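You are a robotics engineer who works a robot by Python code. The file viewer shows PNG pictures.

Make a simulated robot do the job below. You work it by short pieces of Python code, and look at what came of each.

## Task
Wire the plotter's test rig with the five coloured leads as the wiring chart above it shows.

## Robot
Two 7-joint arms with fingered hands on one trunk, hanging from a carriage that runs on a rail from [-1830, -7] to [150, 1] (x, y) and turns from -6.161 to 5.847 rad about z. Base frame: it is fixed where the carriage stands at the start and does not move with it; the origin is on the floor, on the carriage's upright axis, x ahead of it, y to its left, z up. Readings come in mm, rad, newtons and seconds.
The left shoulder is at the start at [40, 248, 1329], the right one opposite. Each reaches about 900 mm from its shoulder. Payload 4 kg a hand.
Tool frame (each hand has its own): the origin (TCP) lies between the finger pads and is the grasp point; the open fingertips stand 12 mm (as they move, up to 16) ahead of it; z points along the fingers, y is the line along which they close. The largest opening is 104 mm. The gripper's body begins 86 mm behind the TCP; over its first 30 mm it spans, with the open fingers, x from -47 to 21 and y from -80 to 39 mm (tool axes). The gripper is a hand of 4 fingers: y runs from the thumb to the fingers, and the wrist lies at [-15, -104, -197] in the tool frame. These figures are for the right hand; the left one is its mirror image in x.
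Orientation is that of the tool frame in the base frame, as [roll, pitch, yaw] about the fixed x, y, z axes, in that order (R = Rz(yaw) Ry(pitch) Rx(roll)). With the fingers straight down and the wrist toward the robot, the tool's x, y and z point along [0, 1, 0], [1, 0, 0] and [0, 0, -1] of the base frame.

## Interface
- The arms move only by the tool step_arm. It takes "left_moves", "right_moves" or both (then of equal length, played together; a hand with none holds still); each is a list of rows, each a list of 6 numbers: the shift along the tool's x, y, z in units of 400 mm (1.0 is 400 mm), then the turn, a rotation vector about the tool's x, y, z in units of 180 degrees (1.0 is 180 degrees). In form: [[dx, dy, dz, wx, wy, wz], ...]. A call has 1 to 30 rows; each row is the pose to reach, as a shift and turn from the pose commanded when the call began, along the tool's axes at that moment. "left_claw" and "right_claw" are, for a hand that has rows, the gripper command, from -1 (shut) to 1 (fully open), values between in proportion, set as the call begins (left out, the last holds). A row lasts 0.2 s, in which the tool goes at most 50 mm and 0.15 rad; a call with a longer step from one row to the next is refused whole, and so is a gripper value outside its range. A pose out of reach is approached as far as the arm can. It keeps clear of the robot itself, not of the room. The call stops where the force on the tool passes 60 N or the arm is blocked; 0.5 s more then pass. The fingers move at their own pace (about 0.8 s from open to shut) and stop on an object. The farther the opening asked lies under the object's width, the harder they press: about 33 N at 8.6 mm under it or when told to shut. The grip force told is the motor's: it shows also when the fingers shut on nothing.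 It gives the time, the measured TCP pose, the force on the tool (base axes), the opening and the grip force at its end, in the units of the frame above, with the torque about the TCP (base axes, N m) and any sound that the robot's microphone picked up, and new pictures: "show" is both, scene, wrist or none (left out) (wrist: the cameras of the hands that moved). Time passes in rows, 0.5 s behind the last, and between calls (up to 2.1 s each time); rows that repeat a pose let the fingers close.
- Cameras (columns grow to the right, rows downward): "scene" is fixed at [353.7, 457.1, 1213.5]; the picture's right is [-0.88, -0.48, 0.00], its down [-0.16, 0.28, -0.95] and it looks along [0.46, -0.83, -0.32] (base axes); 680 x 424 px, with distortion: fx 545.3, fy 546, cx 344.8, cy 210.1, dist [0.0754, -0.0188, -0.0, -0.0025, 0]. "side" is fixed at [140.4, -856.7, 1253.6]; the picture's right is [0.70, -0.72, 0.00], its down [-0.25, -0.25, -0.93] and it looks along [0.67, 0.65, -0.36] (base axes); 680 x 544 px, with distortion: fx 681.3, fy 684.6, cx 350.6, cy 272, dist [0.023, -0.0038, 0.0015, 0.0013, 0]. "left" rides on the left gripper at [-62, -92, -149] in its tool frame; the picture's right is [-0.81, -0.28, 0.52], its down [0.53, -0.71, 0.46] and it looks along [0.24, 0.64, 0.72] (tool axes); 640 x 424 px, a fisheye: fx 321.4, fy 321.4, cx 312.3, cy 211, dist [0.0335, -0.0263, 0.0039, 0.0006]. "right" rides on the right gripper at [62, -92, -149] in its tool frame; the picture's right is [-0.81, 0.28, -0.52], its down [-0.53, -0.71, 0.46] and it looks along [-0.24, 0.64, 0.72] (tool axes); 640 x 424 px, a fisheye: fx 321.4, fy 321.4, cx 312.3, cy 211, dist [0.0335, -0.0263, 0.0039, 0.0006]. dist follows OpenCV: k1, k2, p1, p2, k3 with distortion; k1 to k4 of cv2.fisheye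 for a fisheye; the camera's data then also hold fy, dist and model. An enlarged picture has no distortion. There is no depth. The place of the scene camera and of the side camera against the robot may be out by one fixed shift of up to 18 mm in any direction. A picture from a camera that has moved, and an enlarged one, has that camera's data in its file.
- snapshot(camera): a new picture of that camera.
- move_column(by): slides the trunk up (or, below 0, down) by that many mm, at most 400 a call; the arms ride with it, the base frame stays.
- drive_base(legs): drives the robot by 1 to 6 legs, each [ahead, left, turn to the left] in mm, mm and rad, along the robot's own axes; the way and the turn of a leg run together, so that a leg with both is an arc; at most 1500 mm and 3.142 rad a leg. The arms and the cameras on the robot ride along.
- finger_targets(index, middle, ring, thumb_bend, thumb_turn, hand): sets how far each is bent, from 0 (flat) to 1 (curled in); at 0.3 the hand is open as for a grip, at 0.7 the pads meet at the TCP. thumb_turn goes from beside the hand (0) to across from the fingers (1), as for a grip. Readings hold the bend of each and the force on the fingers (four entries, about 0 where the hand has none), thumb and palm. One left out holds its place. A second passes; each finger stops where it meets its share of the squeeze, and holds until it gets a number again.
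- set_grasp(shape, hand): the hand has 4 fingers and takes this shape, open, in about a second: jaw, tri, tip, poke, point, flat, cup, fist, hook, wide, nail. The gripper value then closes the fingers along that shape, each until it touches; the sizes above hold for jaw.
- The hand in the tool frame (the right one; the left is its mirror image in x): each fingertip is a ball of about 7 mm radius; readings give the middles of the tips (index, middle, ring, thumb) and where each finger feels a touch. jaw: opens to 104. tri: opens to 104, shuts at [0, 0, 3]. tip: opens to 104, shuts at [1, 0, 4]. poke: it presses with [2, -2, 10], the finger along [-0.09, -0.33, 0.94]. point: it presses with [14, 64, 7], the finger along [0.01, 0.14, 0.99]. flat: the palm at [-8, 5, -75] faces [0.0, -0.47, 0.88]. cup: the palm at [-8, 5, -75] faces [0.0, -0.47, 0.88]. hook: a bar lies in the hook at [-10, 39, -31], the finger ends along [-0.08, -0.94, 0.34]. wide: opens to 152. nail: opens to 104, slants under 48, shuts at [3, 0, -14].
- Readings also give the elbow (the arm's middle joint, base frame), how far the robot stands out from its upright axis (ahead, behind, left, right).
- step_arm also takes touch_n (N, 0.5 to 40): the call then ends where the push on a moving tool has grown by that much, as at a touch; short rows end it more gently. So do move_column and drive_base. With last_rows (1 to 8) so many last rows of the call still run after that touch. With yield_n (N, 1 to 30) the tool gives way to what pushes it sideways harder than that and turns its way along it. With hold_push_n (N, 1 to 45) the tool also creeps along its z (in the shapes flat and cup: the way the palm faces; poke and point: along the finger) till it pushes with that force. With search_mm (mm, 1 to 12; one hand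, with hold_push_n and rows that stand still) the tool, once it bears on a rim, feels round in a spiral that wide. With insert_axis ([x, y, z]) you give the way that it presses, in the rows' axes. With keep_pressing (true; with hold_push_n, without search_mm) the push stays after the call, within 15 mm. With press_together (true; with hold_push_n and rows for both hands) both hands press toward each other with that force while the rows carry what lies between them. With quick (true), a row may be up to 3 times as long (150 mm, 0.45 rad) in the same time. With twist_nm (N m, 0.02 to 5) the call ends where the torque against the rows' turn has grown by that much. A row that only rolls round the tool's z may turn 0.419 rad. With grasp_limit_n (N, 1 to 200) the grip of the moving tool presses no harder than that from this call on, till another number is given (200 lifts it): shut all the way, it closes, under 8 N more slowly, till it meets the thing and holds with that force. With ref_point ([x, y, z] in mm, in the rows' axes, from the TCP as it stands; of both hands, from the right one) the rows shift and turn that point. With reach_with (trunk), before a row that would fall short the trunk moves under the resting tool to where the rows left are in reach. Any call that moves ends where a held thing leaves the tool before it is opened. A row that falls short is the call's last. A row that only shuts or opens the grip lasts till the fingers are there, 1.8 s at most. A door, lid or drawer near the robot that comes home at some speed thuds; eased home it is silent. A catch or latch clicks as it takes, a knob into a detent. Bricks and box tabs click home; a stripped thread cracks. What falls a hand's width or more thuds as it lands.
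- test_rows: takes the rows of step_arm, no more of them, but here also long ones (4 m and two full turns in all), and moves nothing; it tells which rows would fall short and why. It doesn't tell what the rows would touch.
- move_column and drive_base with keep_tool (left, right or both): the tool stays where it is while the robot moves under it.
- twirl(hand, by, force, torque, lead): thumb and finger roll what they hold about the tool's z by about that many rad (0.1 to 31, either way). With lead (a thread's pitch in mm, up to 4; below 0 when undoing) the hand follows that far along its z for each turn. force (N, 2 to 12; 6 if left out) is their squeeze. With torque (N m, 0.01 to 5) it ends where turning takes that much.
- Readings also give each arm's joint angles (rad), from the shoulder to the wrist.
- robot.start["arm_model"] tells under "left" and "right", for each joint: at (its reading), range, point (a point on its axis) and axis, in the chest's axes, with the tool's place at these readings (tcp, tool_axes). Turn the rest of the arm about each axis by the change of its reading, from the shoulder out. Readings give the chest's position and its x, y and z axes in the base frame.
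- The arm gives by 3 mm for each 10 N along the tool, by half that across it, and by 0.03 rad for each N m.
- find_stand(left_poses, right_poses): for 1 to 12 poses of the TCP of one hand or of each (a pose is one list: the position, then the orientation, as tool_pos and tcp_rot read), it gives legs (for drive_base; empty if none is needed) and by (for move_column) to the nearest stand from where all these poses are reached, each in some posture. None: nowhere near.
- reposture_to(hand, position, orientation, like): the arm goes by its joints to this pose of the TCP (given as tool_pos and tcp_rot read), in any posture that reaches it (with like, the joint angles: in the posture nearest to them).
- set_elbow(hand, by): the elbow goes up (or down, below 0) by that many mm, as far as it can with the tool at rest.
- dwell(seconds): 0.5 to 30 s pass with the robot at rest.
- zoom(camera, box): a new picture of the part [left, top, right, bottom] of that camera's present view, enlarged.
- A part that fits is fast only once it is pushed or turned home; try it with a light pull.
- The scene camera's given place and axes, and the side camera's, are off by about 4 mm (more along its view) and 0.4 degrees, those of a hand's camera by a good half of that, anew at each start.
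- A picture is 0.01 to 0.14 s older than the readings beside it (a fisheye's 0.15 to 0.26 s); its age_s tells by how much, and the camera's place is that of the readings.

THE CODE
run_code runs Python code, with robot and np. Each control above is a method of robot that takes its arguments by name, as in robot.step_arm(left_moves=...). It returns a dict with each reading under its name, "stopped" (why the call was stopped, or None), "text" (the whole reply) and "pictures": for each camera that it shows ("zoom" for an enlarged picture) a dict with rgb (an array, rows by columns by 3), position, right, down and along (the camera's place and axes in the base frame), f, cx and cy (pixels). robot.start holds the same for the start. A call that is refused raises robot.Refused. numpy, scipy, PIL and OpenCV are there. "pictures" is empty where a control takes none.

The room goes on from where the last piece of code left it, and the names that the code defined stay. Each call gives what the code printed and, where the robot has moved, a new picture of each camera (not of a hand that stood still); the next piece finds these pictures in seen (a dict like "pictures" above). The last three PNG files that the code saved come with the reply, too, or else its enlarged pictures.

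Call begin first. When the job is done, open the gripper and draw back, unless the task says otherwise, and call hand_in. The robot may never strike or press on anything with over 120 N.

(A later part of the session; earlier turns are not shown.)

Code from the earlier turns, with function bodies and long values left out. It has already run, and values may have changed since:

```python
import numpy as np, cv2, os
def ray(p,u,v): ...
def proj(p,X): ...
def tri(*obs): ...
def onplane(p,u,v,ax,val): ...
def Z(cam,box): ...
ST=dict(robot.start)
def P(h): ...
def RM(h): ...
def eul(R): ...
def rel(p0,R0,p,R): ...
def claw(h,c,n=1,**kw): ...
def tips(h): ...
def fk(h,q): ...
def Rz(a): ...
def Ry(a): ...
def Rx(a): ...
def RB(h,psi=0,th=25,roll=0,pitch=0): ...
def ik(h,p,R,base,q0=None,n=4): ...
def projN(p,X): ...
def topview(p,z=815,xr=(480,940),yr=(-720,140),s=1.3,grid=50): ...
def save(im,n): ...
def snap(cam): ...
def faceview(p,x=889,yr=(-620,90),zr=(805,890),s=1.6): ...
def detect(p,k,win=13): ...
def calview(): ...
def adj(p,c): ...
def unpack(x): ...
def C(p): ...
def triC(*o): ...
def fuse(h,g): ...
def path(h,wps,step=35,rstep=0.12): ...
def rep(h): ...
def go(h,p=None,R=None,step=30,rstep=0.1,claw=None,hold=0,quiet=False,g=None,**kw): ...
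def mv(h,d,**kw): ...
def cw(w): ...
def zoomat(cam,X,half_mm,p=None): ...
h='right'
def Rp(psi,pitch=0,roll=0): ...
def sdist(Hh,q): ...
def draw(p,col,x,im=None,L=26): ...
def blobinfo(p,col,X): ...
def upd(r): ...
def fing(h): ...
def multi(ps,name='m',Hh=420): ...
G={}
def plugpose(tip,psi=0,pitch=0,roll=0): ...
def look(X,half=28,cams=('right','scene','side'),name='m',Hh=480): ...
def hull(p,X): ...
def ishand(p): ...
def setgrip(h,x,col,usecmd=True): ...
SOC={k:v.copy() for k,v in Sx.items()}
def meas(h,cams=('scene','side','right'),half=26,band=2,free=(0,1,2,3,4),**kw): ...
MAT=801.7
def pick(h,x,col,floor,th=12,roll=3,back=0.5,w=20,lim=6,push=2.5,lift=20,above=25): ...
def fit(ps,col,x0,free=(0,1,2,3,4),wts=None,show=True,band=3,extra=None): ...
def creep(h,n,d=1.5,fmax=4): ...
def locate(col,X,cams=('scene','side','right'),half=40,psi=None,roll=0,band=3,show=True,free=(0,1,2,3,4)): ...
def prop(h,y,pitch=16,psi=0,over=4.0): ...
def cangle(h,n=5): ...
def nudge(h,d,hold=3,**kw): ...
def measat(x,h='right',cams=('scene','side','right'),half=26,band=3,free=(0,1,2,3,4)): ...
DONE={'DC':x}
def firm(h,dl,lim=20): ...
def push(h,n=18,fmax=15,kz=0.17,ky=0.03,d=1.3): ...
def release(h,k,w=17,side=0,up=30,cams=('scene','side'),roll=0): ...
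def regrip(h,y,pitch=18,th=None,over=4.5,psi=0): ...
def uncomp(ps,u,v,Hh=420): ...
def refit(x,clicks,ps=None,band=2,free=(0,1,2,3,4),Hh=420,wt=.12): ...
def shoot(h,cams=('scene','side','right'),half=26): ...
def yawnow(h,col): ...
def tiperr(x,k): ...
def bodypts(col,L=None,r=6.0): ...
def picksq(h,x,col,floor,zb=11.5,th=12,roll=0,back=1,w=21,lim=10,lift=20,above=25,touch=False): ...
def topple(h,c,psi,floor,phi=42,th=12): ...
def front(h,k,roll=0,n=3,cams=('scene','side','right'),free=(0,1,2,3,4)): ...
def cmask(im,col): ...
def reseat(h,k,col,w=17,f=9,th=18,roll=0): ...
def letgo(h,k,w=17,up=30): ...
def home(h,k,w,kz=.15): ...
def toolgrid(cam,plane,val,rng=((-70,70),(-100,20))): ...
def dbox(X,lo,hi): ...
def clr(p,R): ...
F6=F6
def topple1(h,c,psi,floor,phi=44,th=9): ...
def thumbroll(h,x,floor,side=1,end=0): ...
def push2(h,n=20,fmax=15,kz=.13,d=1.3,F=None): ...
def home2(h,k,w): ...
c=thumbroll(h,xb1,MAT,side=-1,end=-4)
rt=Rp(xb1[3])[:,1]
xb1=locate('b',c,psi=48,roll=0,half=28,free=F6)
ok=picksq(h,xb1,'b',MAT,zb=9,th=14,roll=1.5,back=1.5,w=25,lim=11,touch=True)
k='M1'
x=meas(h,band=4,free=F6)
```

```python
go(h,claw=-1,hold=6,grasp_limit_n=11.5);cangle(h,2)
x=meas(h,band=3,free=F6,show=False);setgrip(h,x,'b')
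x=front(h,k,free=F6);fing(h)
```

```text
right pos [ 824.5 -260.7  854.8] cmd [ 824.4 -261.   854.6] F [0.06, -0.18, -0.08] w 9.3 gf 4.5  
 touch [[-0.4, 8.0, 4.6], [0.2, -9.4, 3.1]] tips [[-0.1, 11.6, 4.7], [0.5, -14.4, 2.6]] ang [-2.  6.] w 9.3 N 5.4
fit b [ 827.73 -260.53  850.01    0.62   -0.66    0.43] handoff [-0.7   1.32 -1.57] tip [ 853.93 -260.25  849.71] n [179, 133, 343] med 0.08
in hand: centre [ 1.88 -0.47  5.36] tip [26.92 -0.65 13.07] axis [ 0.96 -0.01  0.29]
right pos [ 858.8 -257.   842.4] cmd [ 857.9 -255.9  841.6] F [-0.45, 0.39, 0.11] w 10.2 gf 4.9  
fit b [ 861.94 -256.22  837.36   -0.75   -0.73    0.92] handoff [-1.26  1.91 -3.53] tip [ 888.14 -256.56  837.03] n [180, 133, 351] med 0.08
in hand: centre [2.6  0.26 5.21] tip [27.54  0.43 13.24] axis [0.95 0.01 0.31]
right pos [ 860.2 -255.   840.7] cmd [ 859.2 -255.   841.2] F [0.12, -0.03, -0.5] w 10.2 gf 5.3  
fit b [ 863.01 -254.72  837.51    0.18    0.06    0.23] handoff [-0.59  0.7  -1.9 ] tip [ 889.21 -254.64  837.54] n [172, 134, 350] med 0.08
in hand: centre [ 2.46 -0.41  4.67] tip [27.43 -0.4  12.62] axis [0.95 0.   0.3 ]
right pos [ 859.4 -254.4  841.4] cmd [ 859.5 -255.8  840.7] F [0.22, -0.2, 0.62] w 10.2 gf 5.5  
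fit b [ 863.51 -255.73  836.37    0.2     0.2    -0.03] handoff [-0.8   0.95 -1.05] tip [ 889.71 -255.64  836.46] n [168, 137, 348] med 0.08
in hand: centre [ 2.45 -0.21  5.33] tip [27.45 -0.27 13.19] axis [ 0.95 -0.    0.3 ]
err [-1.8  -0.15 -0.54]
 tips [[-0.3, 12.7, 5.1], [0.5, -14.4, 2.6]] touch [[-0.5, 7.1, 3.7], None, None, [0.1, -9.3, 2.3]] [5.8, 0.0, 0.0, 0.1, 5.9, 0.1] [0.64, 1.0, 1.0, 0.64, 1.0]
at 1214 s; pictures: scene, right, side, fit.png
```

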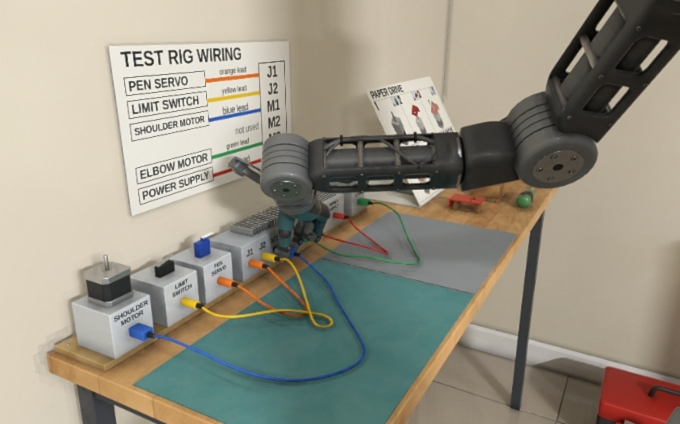

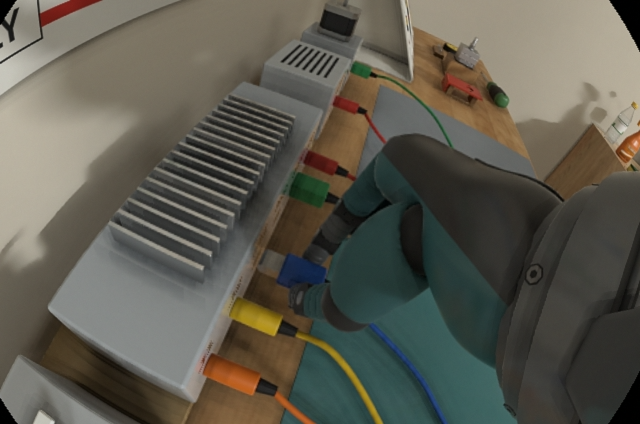

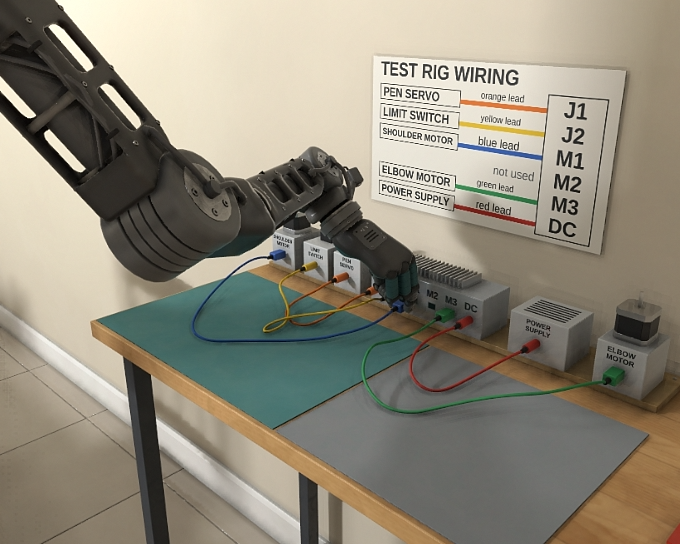

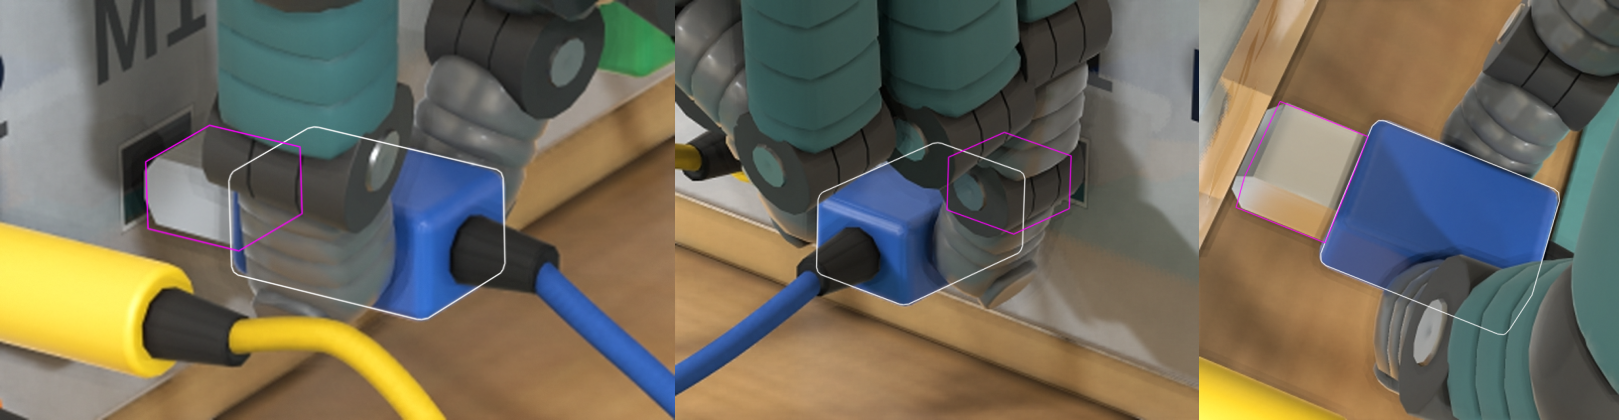

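```python
e=tiperr(x,k);nudge(h,[0,-e[1],-e[2]*.8])
G['zc']=0;print(push2(h,13,4.6,d=1.0));fing(h)
x=meas(h,band=3,free=F6);print(tiperr(x,k))
```

```text
[ 859.5 -255.6  841.1] [ 860.1 -255.7  842.3] [ 0.12 -0.15 -0.06] 10.2 5.7  
  [ 860.5 -255.6  841.1] [ 860.7 -255.2  841.3] [ 0.25  0.1  -0.27] 10.2 5.8  
  [ 861.5 -255.6  841.1] [ 861.8 -254.4  841.3] [-0.38  0.44 -0.21] 10.2 5.8  
  [ 862.5 -255.6  841.2] [ 863.6 -255.7  841.8] [-0.3   0.05  0.22] 10.2 5.8  
  [ 863.5 -255.6  841.2] [ 863.7 -254.8  839.5] [-0.69  0.01  0.05] 10.2 5.3  
  [ 864.5 -255.6  841.2] [ 864.9 -255.2  842.2] [-1.06  0.2  -0.46] 10.2 5.5  
  [ 865.5 -255.6  841.3] [ 866.6 -255.7  842.2] [-1.95 -0.73  0.03] 10.1 5.6  
  [ 866.5 -255.6  841.4] [ 865.5 -254.9  841.8] [-2.04 -0.49 -0.16] 10.0 8.6  
  [ 867.5 -255.6  841.4] [ 866.8 -255.1  841.8] [-2.   -0.63 -0.24] 10.7 11.5  
  [ 868.5 -255.6  841.4] [ 867.9 -256.8  842.1] [-4.31 -0.03 -0.11] 10.1 11.1  
  [ 869.5 -255.6  841.7] [ 868.3 -256.8  842.5] [-4.36  0.17  0.03] 10.1 11.0  
  [ 870.5 -255.6  841.7] [ 871.2 -256.4  842.3] [-3.96  0.23  0.18] 10.1 11.0  
  [ 871.5 -255.6  841.7] [ 871.7 -256.9  842.4] [-4.69  0.07  0.33] 10.1 10.5  
force
 tips [[1.1, 12.8, 4.9], [0.1, -13.9, 3.1]] touch [[1.2, 8.4, 4.0], None, None, [-0.1, -8.9, 3.0]] [10.5, 0.0, 0.0, 0.0, 11.2, 0.1] [0.64, 1.0, 1.0, 0.65, 1.0]
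fit b [ 872.78 -256.3   837.01    2.4    -1.41    0.27] handoff [-0.43  1.53 -2.  ] tip [ 898.95 -255.2   836.36] n [154, 166, 349] med 0.08
[ 7.44  0.28 -0.64]
at 1226 s; pictures: scene, right, side, fit.png
```

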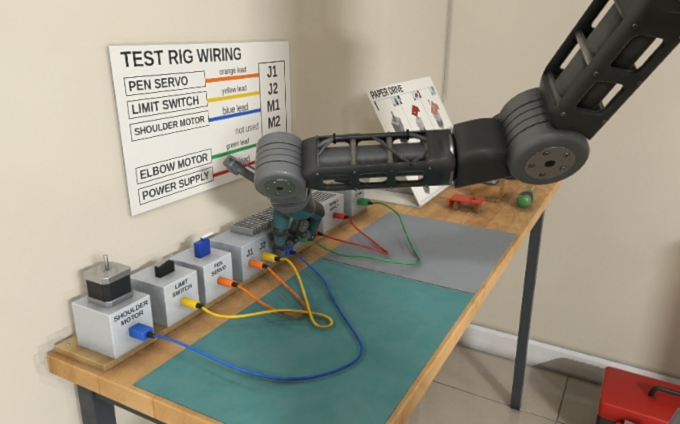

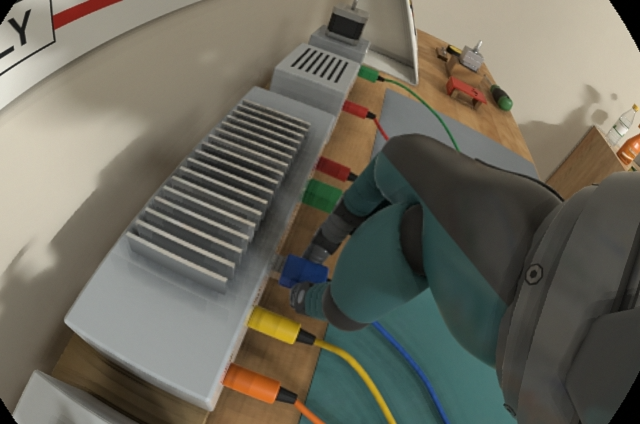

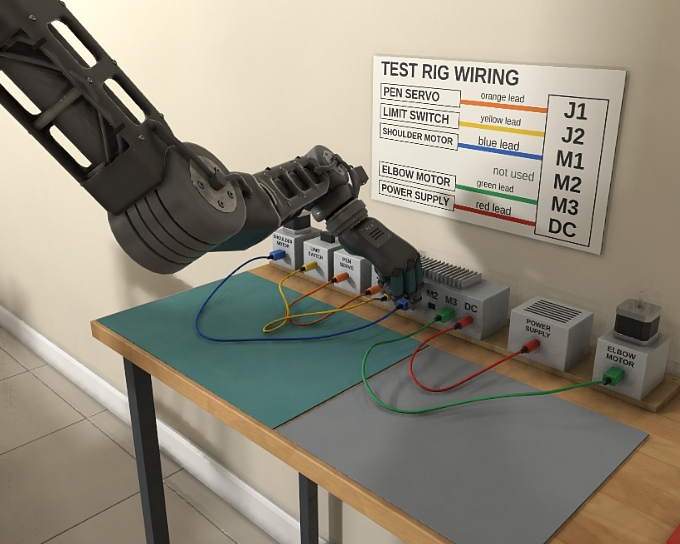

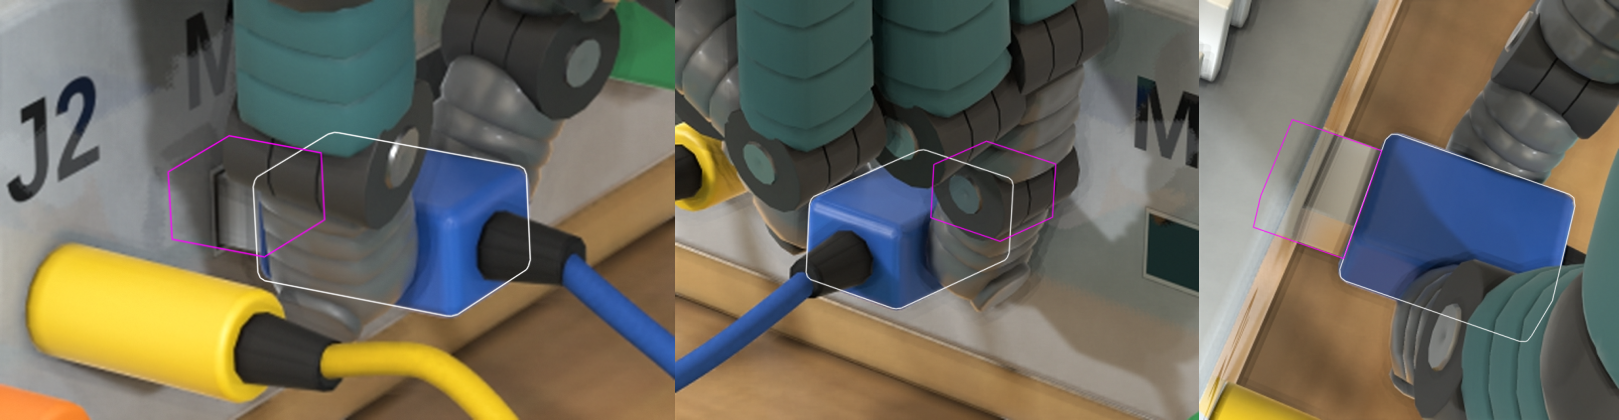

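```python
nudge(h,[0,.3,-.2],hold=2)
print(home2(h,k,19.5))
```

```text
[ 871.5 -255.3  841.5] [ 871.6 -256.6  842.5] [-4.91  0.31  0.22] 10.1 10.7  
  [ 872.8 -255.3  841.5] [ 870.7 -255.3  840.6] [-5.9  -0.75  0.69] 8.9 19.7  
  [ 874.1 -255.3  841.7] [ 870.  -255.8  841.6] [-7.54 -0.41  0.39] 8.9 19.9  
  [ 875.4 -255.3  841.9] [ 870.4 -255.9  841.7] [-8.08 -0.16  0.41] 8.9 19.8  
  [ 876.7 -255.3  842. ] [ 872.8 -255.4  840.2] [-10.35  -0.28   1.27] 9.0 19.7  
  [ 878.  -255.3  842.4] [ 872.9 -255.5  840.4] [-11.54  -0.03   1.82] 9.0 19.5  
  [ 879.3 -255.3  842.9] [ 874.2 -256.   841. ] [-12.81  -0.27   1.8 ] 9.0 19.8  
  [ 880.6 -255.3  843.4] [ 877.  -254.3  842.5] [-9.69 -0.22  0.15] 9.0 19.7  heard: snap
snap
 tips [[-0.1, 12.4, 5.1], [-0.3, -13.4, 2.7]] touch [[1.3, 8.7, 3.7], None, None, [0.0, -8.2, 3.5]] [19.7, 0.1, 0.0, 0.1, 19.5, 0.1] [0.64, 1.0, 1.0, 0.65, 1.0]
  [ 881.7 -255.3  843.4] [ 877.3 -254.3  842.3] [-10.5    0.24   0.79] 9.0 19.5  
  [ 882.8 -255.3  843.4] [ 876.8 -254.8  840.7] [-12.54   0.27   1.79] 9.0 19.7  
force
  [ 879.8 -255.3  843.5] [ 876.3 -255.2  841. ] [-8.93 -0.65  0.04] 8.7 18.9  
  [ 876.8 -255.4  843.1] [ 876.8 -255.9  841.2] [-4.25 -0.75 -1.99] 8.7 18.7  
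  [ 875.2 -255.7  842.1] [ 876.3 -256.   841.3] [-0.2  -0.2  -2.69] 8.7 18.7  
 tips [[0.0, 18.8, 4.5], [0.3, -17.8, 3.2]] touch None [0.0, 0.0, 0.1, 0.0, 0.0, 0.0] [0.61, 0.94, 0.95, 0.62, 1.0]
right pos [ 825.4 -254.5  901.9] cmd [ 824.7 -255.2  902.2] F [-0.1, -0.1, 0.0] w 21.1 gf 0.1  
fit b [ 878.83 -255.3   837.3     1.79   -1.27    0.  ] handoff [-1.3  1.  -1.3] tip [ 905.02 -254.48  836.72] n [318, 335] med 0.12
gap to face -0.3244377840969719
snap
at 1246 s; pictures: scene, right, side, fit.png
```

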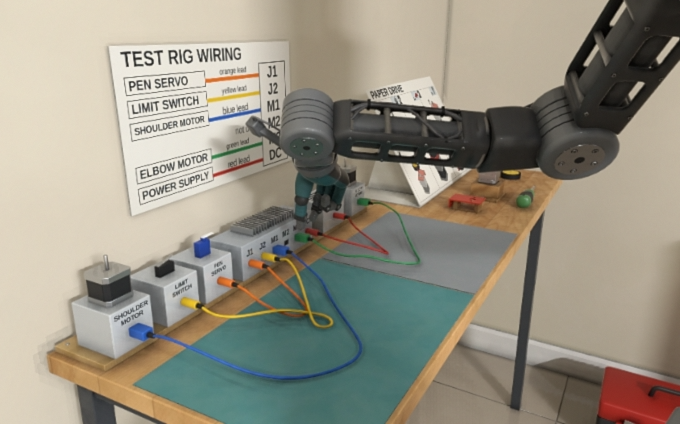

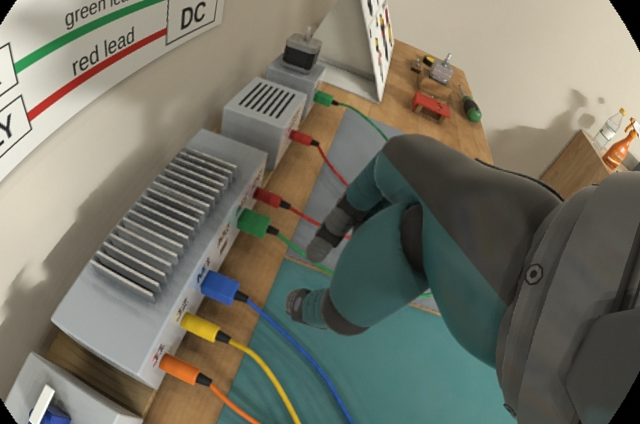

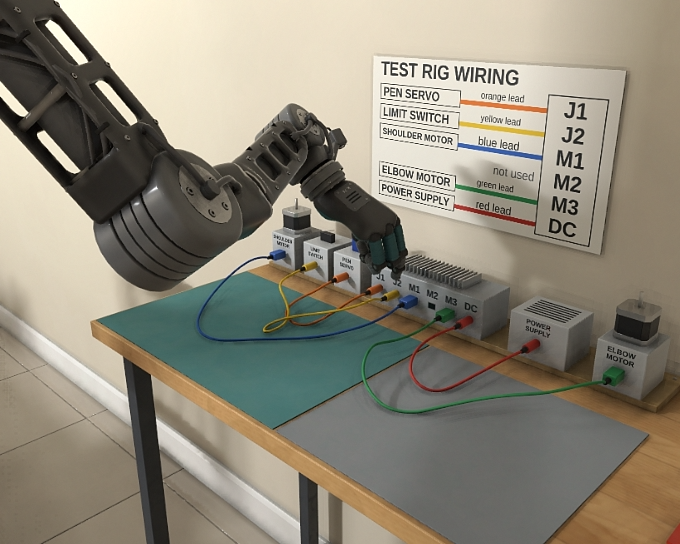

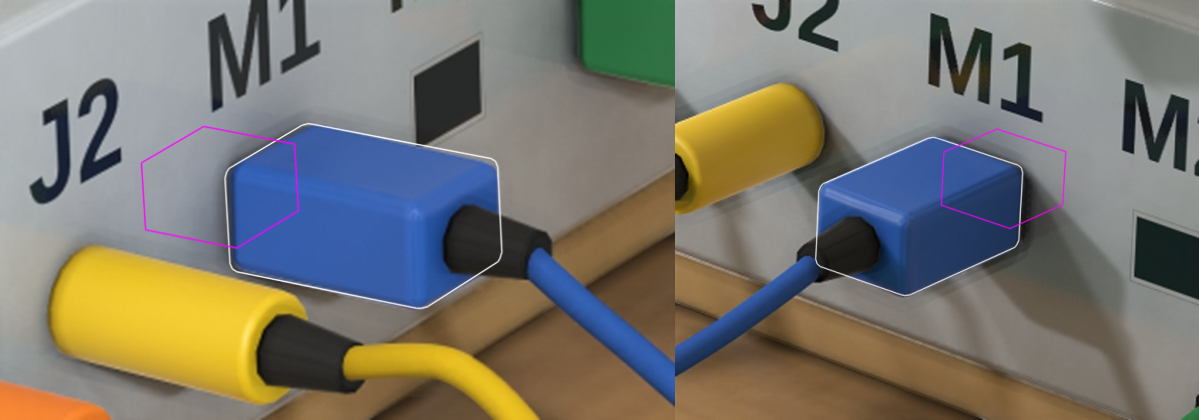

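```python
go(h,[740,-250,950],RB(h,10,20,0),step=15,quiet=True)
r=go(h,[640,-230,975],RB(h,30,28,0),step=15,claw=1,grasp_limit_n=200,hold=4);print(ST['right_joint angles'])
upd(robot.dwell(seconds=5))
want={'SH':'b','LS':'y','PS':'o','J1':'o','J2':'y','M1':'b','M3':'g','DC':'r','PW':'r','EL':'g'}
tiles=[]
for kk,col in want.items():
    X=SOC[kk]+[-10,0,2];ps=[zoomat(cm,X,42) for cm in ('scene','side')]
    x=fit(ps,col,np.r_[SOC[kk]+[-13,0,0],0,0,0],band=3,free=(0,1,2,3,4),show=False)
    print(kk,col,'gap',round(SOC[kk][0]-x[0]-13,2),'was',round(SOC[kk][0]-DONE[kk][0]-13,2) if kk in DONE else None)
    tiles.append(np.vstack([cv2.resize(np.ascontiguousarray(p['rgb']),(380,int(380*p['rgb'].shape[0]/p['rgb'].shape[1])),interpolation=cv2.INTER_AREA) for p in ps]))
Hm=min(t.shape[0] for t in tiles)
save(np.hstack([t[:Hm] for t in tiles[:5]]),'c1');save(np.hstack([t[:Hm] for t in tiles[5:]]),'c2')
multi([Z('scene',[90,20,310,225]),Z('side',[360,45,640,265])],'chart',500)
```

```text
SHORT ['chest position: [143.6, 0.4, 1328.5]', 'chest axes: [[0.7867, 0.6174, 0.0], [-0.6174, 0.7867, 0.0], [0.0, 0.0, 1.0]]']
right pos [ 657.9 -234.   971. ] cmd [ 657.9 -233.6  970.6] F [-0.4, 0.0, -0.2] w 96.3 gf 0.1  
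[-0.937, 0.459, 0.459, 2.51, -0.119, -1.468, 2.063]
fit b [877.16  47.65 837.08  -1.68  -1.07   0.  ] handoff [-1.3  1.  -1.3] tip [903.35  46.88 836.58] n [335, 119] med 0.14
SH b gap -0.07 was -0.06
fit y [877.66 -37.5  837.21   0.16   0.4    0.  ] handoff [-1.3  1.  -1.3] tip [904.66 -37.42 837.39] n [266, 171] med 0.12
LS y gap -0.17 was -0.22
fit o [ 878.17 -112.46  836.87    0.64   -0.33    0.  ] handoff [-1.3  1.  -1.3] tip [ 905.17 -112.16  836.72] n [246, 152] med 0.11
PS o gap -0.33 was -0.36
fit o [ 878.55 -187.27  837.09    0.38   -0.8     0.  ] handoff [-1.3  1.  -1.3] tip [ 905.55 -187.09  836.71] n [230, 146] med 0.08
J1 o gap -0.36 was -0.38
fit y [ 878.78 -221.06  837.31   -1.19   -0.25    0.  ] handoff [-1.3  1.  -1.3] tip [ 905.78 -221.62  837.19] n [260, 173] med 0.12
J2 y gap -0.43 was -0.44
fit b [ 878.9  -255.26  837.23    1.72   -1.18    0.  ] handoff [-1.3  1.  -1.3] tip [ 905.09 -254.47  836.69] n [286, 290] med 0.12
M1 b gap -0.39 was -0.32
fit g [ 878.62 -323.56  837.45    2.54   -1.64    0.  ] handoff [-1.3  1.  -1.3] tip [ 904.79 -322.39  836.7 ] n [224, 289] med 0.14
M3 g gap 0.21 was 0.16
fit r [ 879.47 -357.21  836.88   -1.83    0.4     0.  ] handoff [-1.3  1.  -1.3] tip [ 901.96 -357.92  837.03] n [226, 232] med 0.11
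DC r gap -0.48 was -0.55
fit r [ 880.12 -462.2   837.42   -0.75   -1.48    0.  ] handoff [-1.3  1.  -1.3] tip [ 902.61 -462.49  836.84] n [252, 231] med 0.16
PW r gap -0.64 was -0.59
fit g [ 879.94 -572.45  837.24   -0.14   -1.56    0.  ] handoff [-1.3  1.  -1.3] tip [ 906.13 -572.51  836.53] n [175, 227] med 0.11
EL g gap 0.05 was 0.02
at 1273 s; pictures: scene, right, side, c1.png, c2.png, chart.png
```

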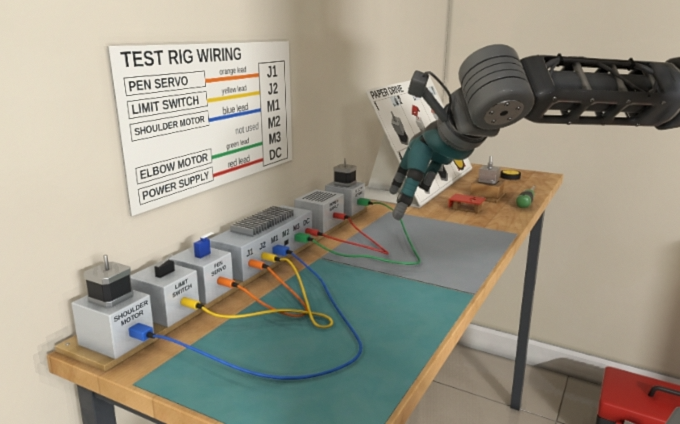

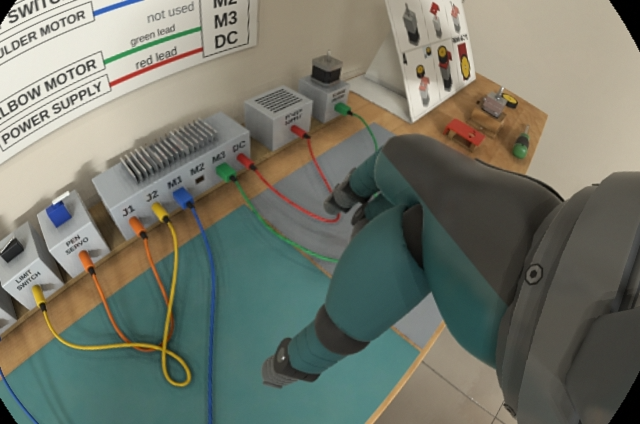

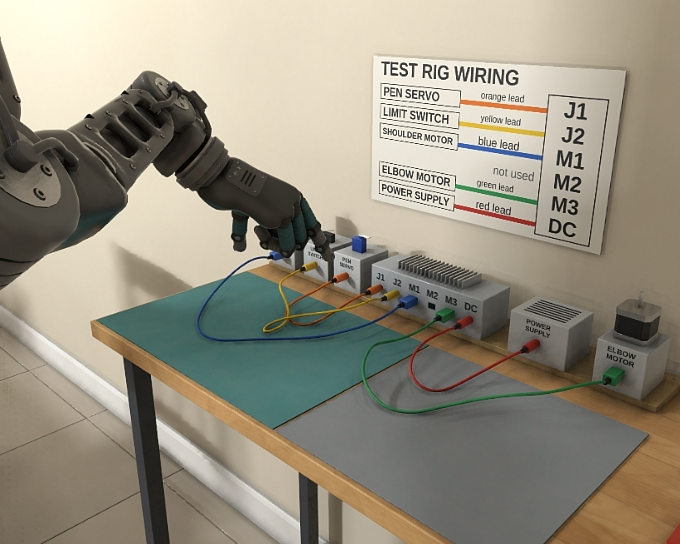

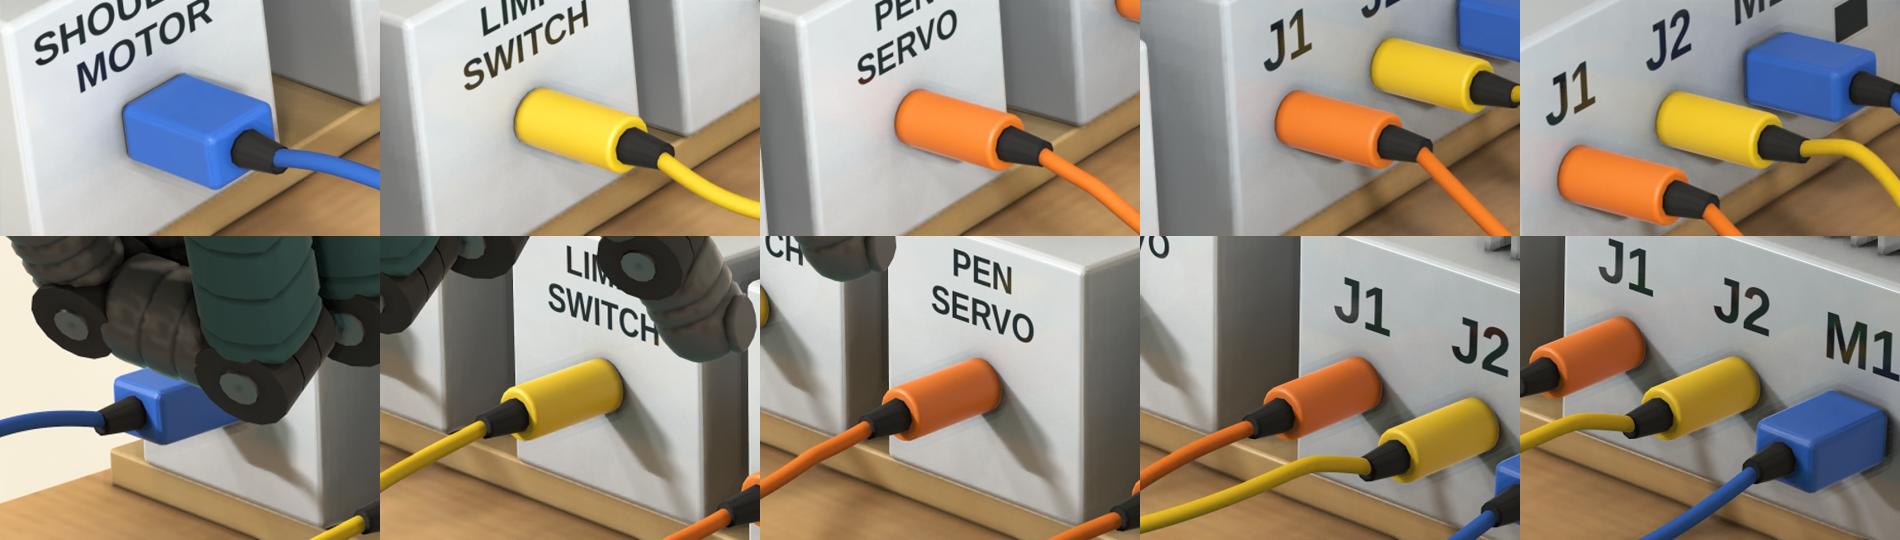

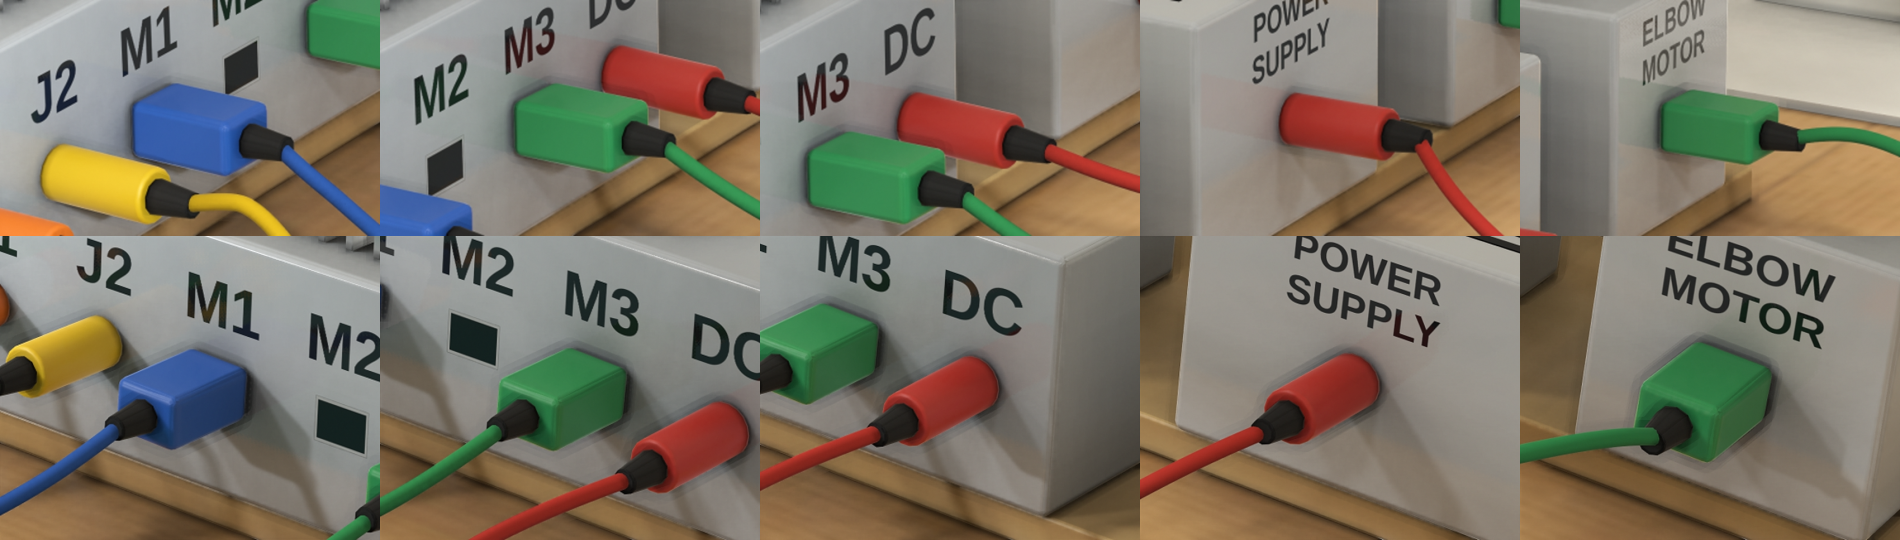

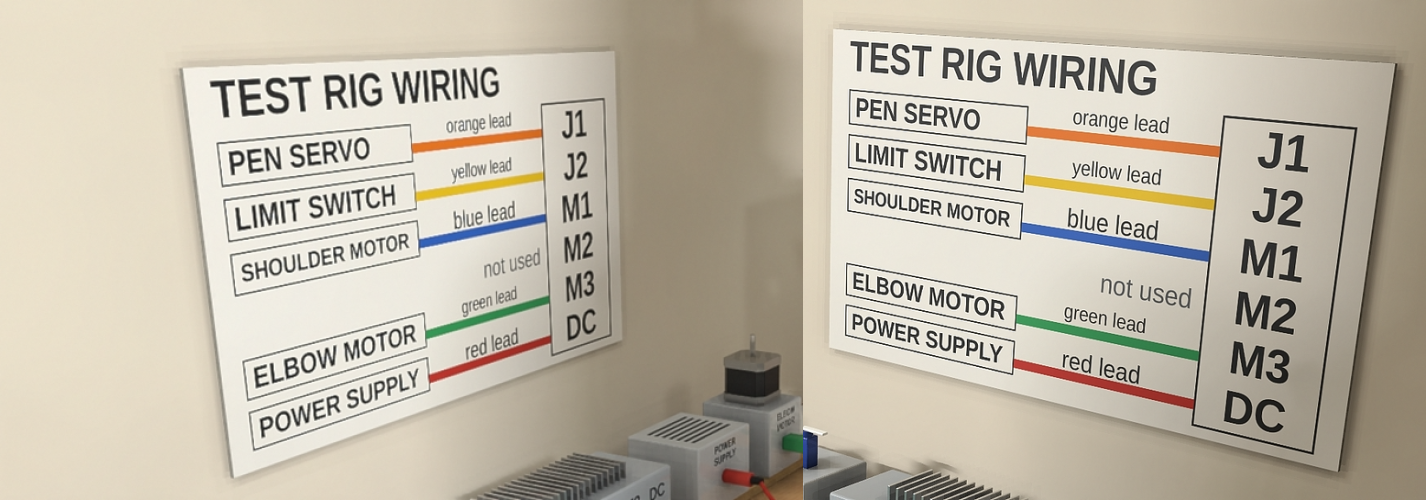

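```python
hd=ST['robot x, y, heading'][2]
r=upd(robot.drive_base(legs=[[-140*np.cos(hd),140*np.sin(hd),0]]));print(r['stopped'],ST['robot x, y, heading'],P('right'),P('left'),ST['right_grip_width'],ST['left_grip_width'])
upd(robot.dwell(seconds=2))
multi([zoomat('scene',[830,-200,830],400),Z('side',[170,190,680,440])],'final',520)
```

```text
None [4.5, 0.9, 0.665] [ 516.8 -233.6  969.8] [214.9 261.1 829.4] 96.3 103.7
at 1280 s; pictures: scene, right, left, side, final.png
```

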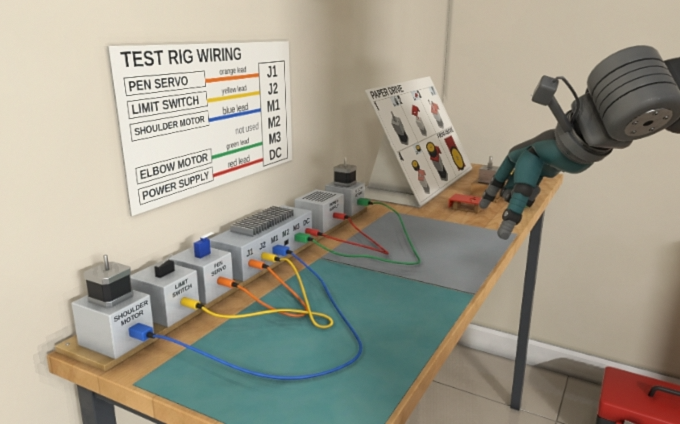

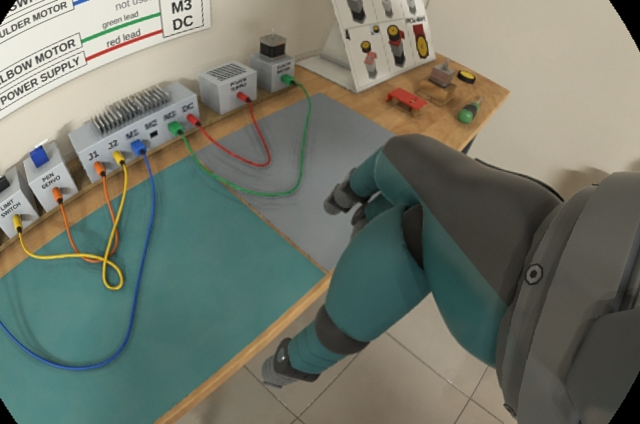

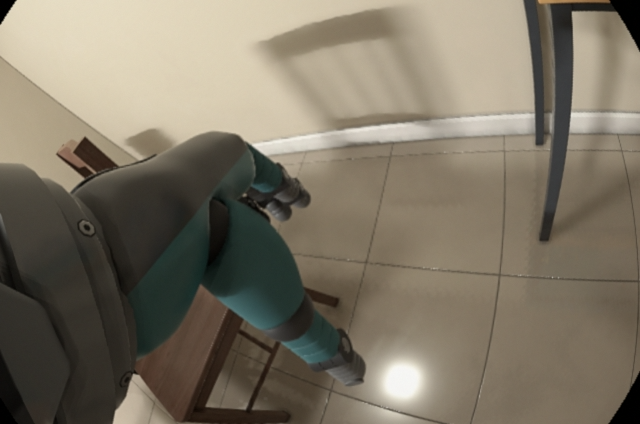

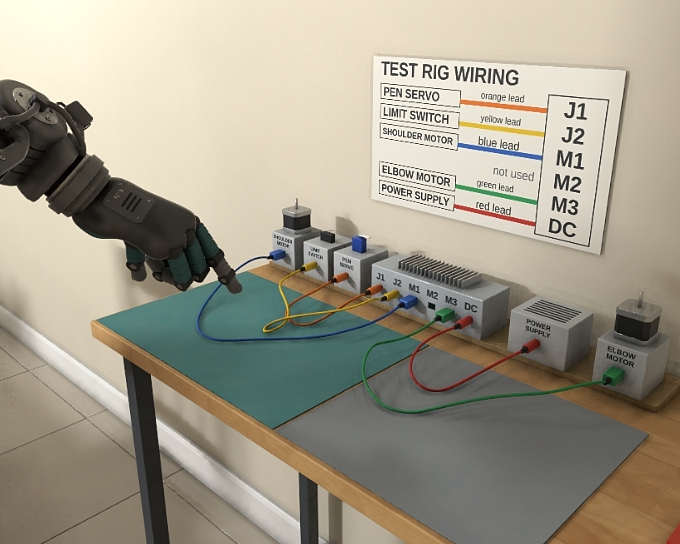

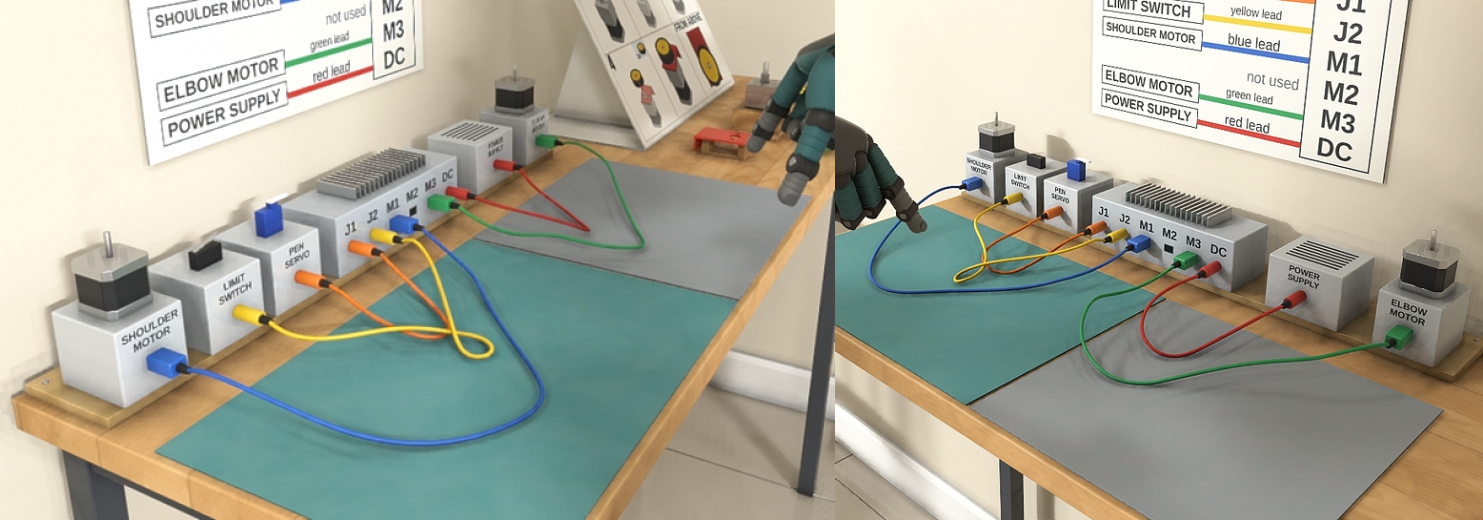

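Request:
hand_in()

```text
Handed in.
```

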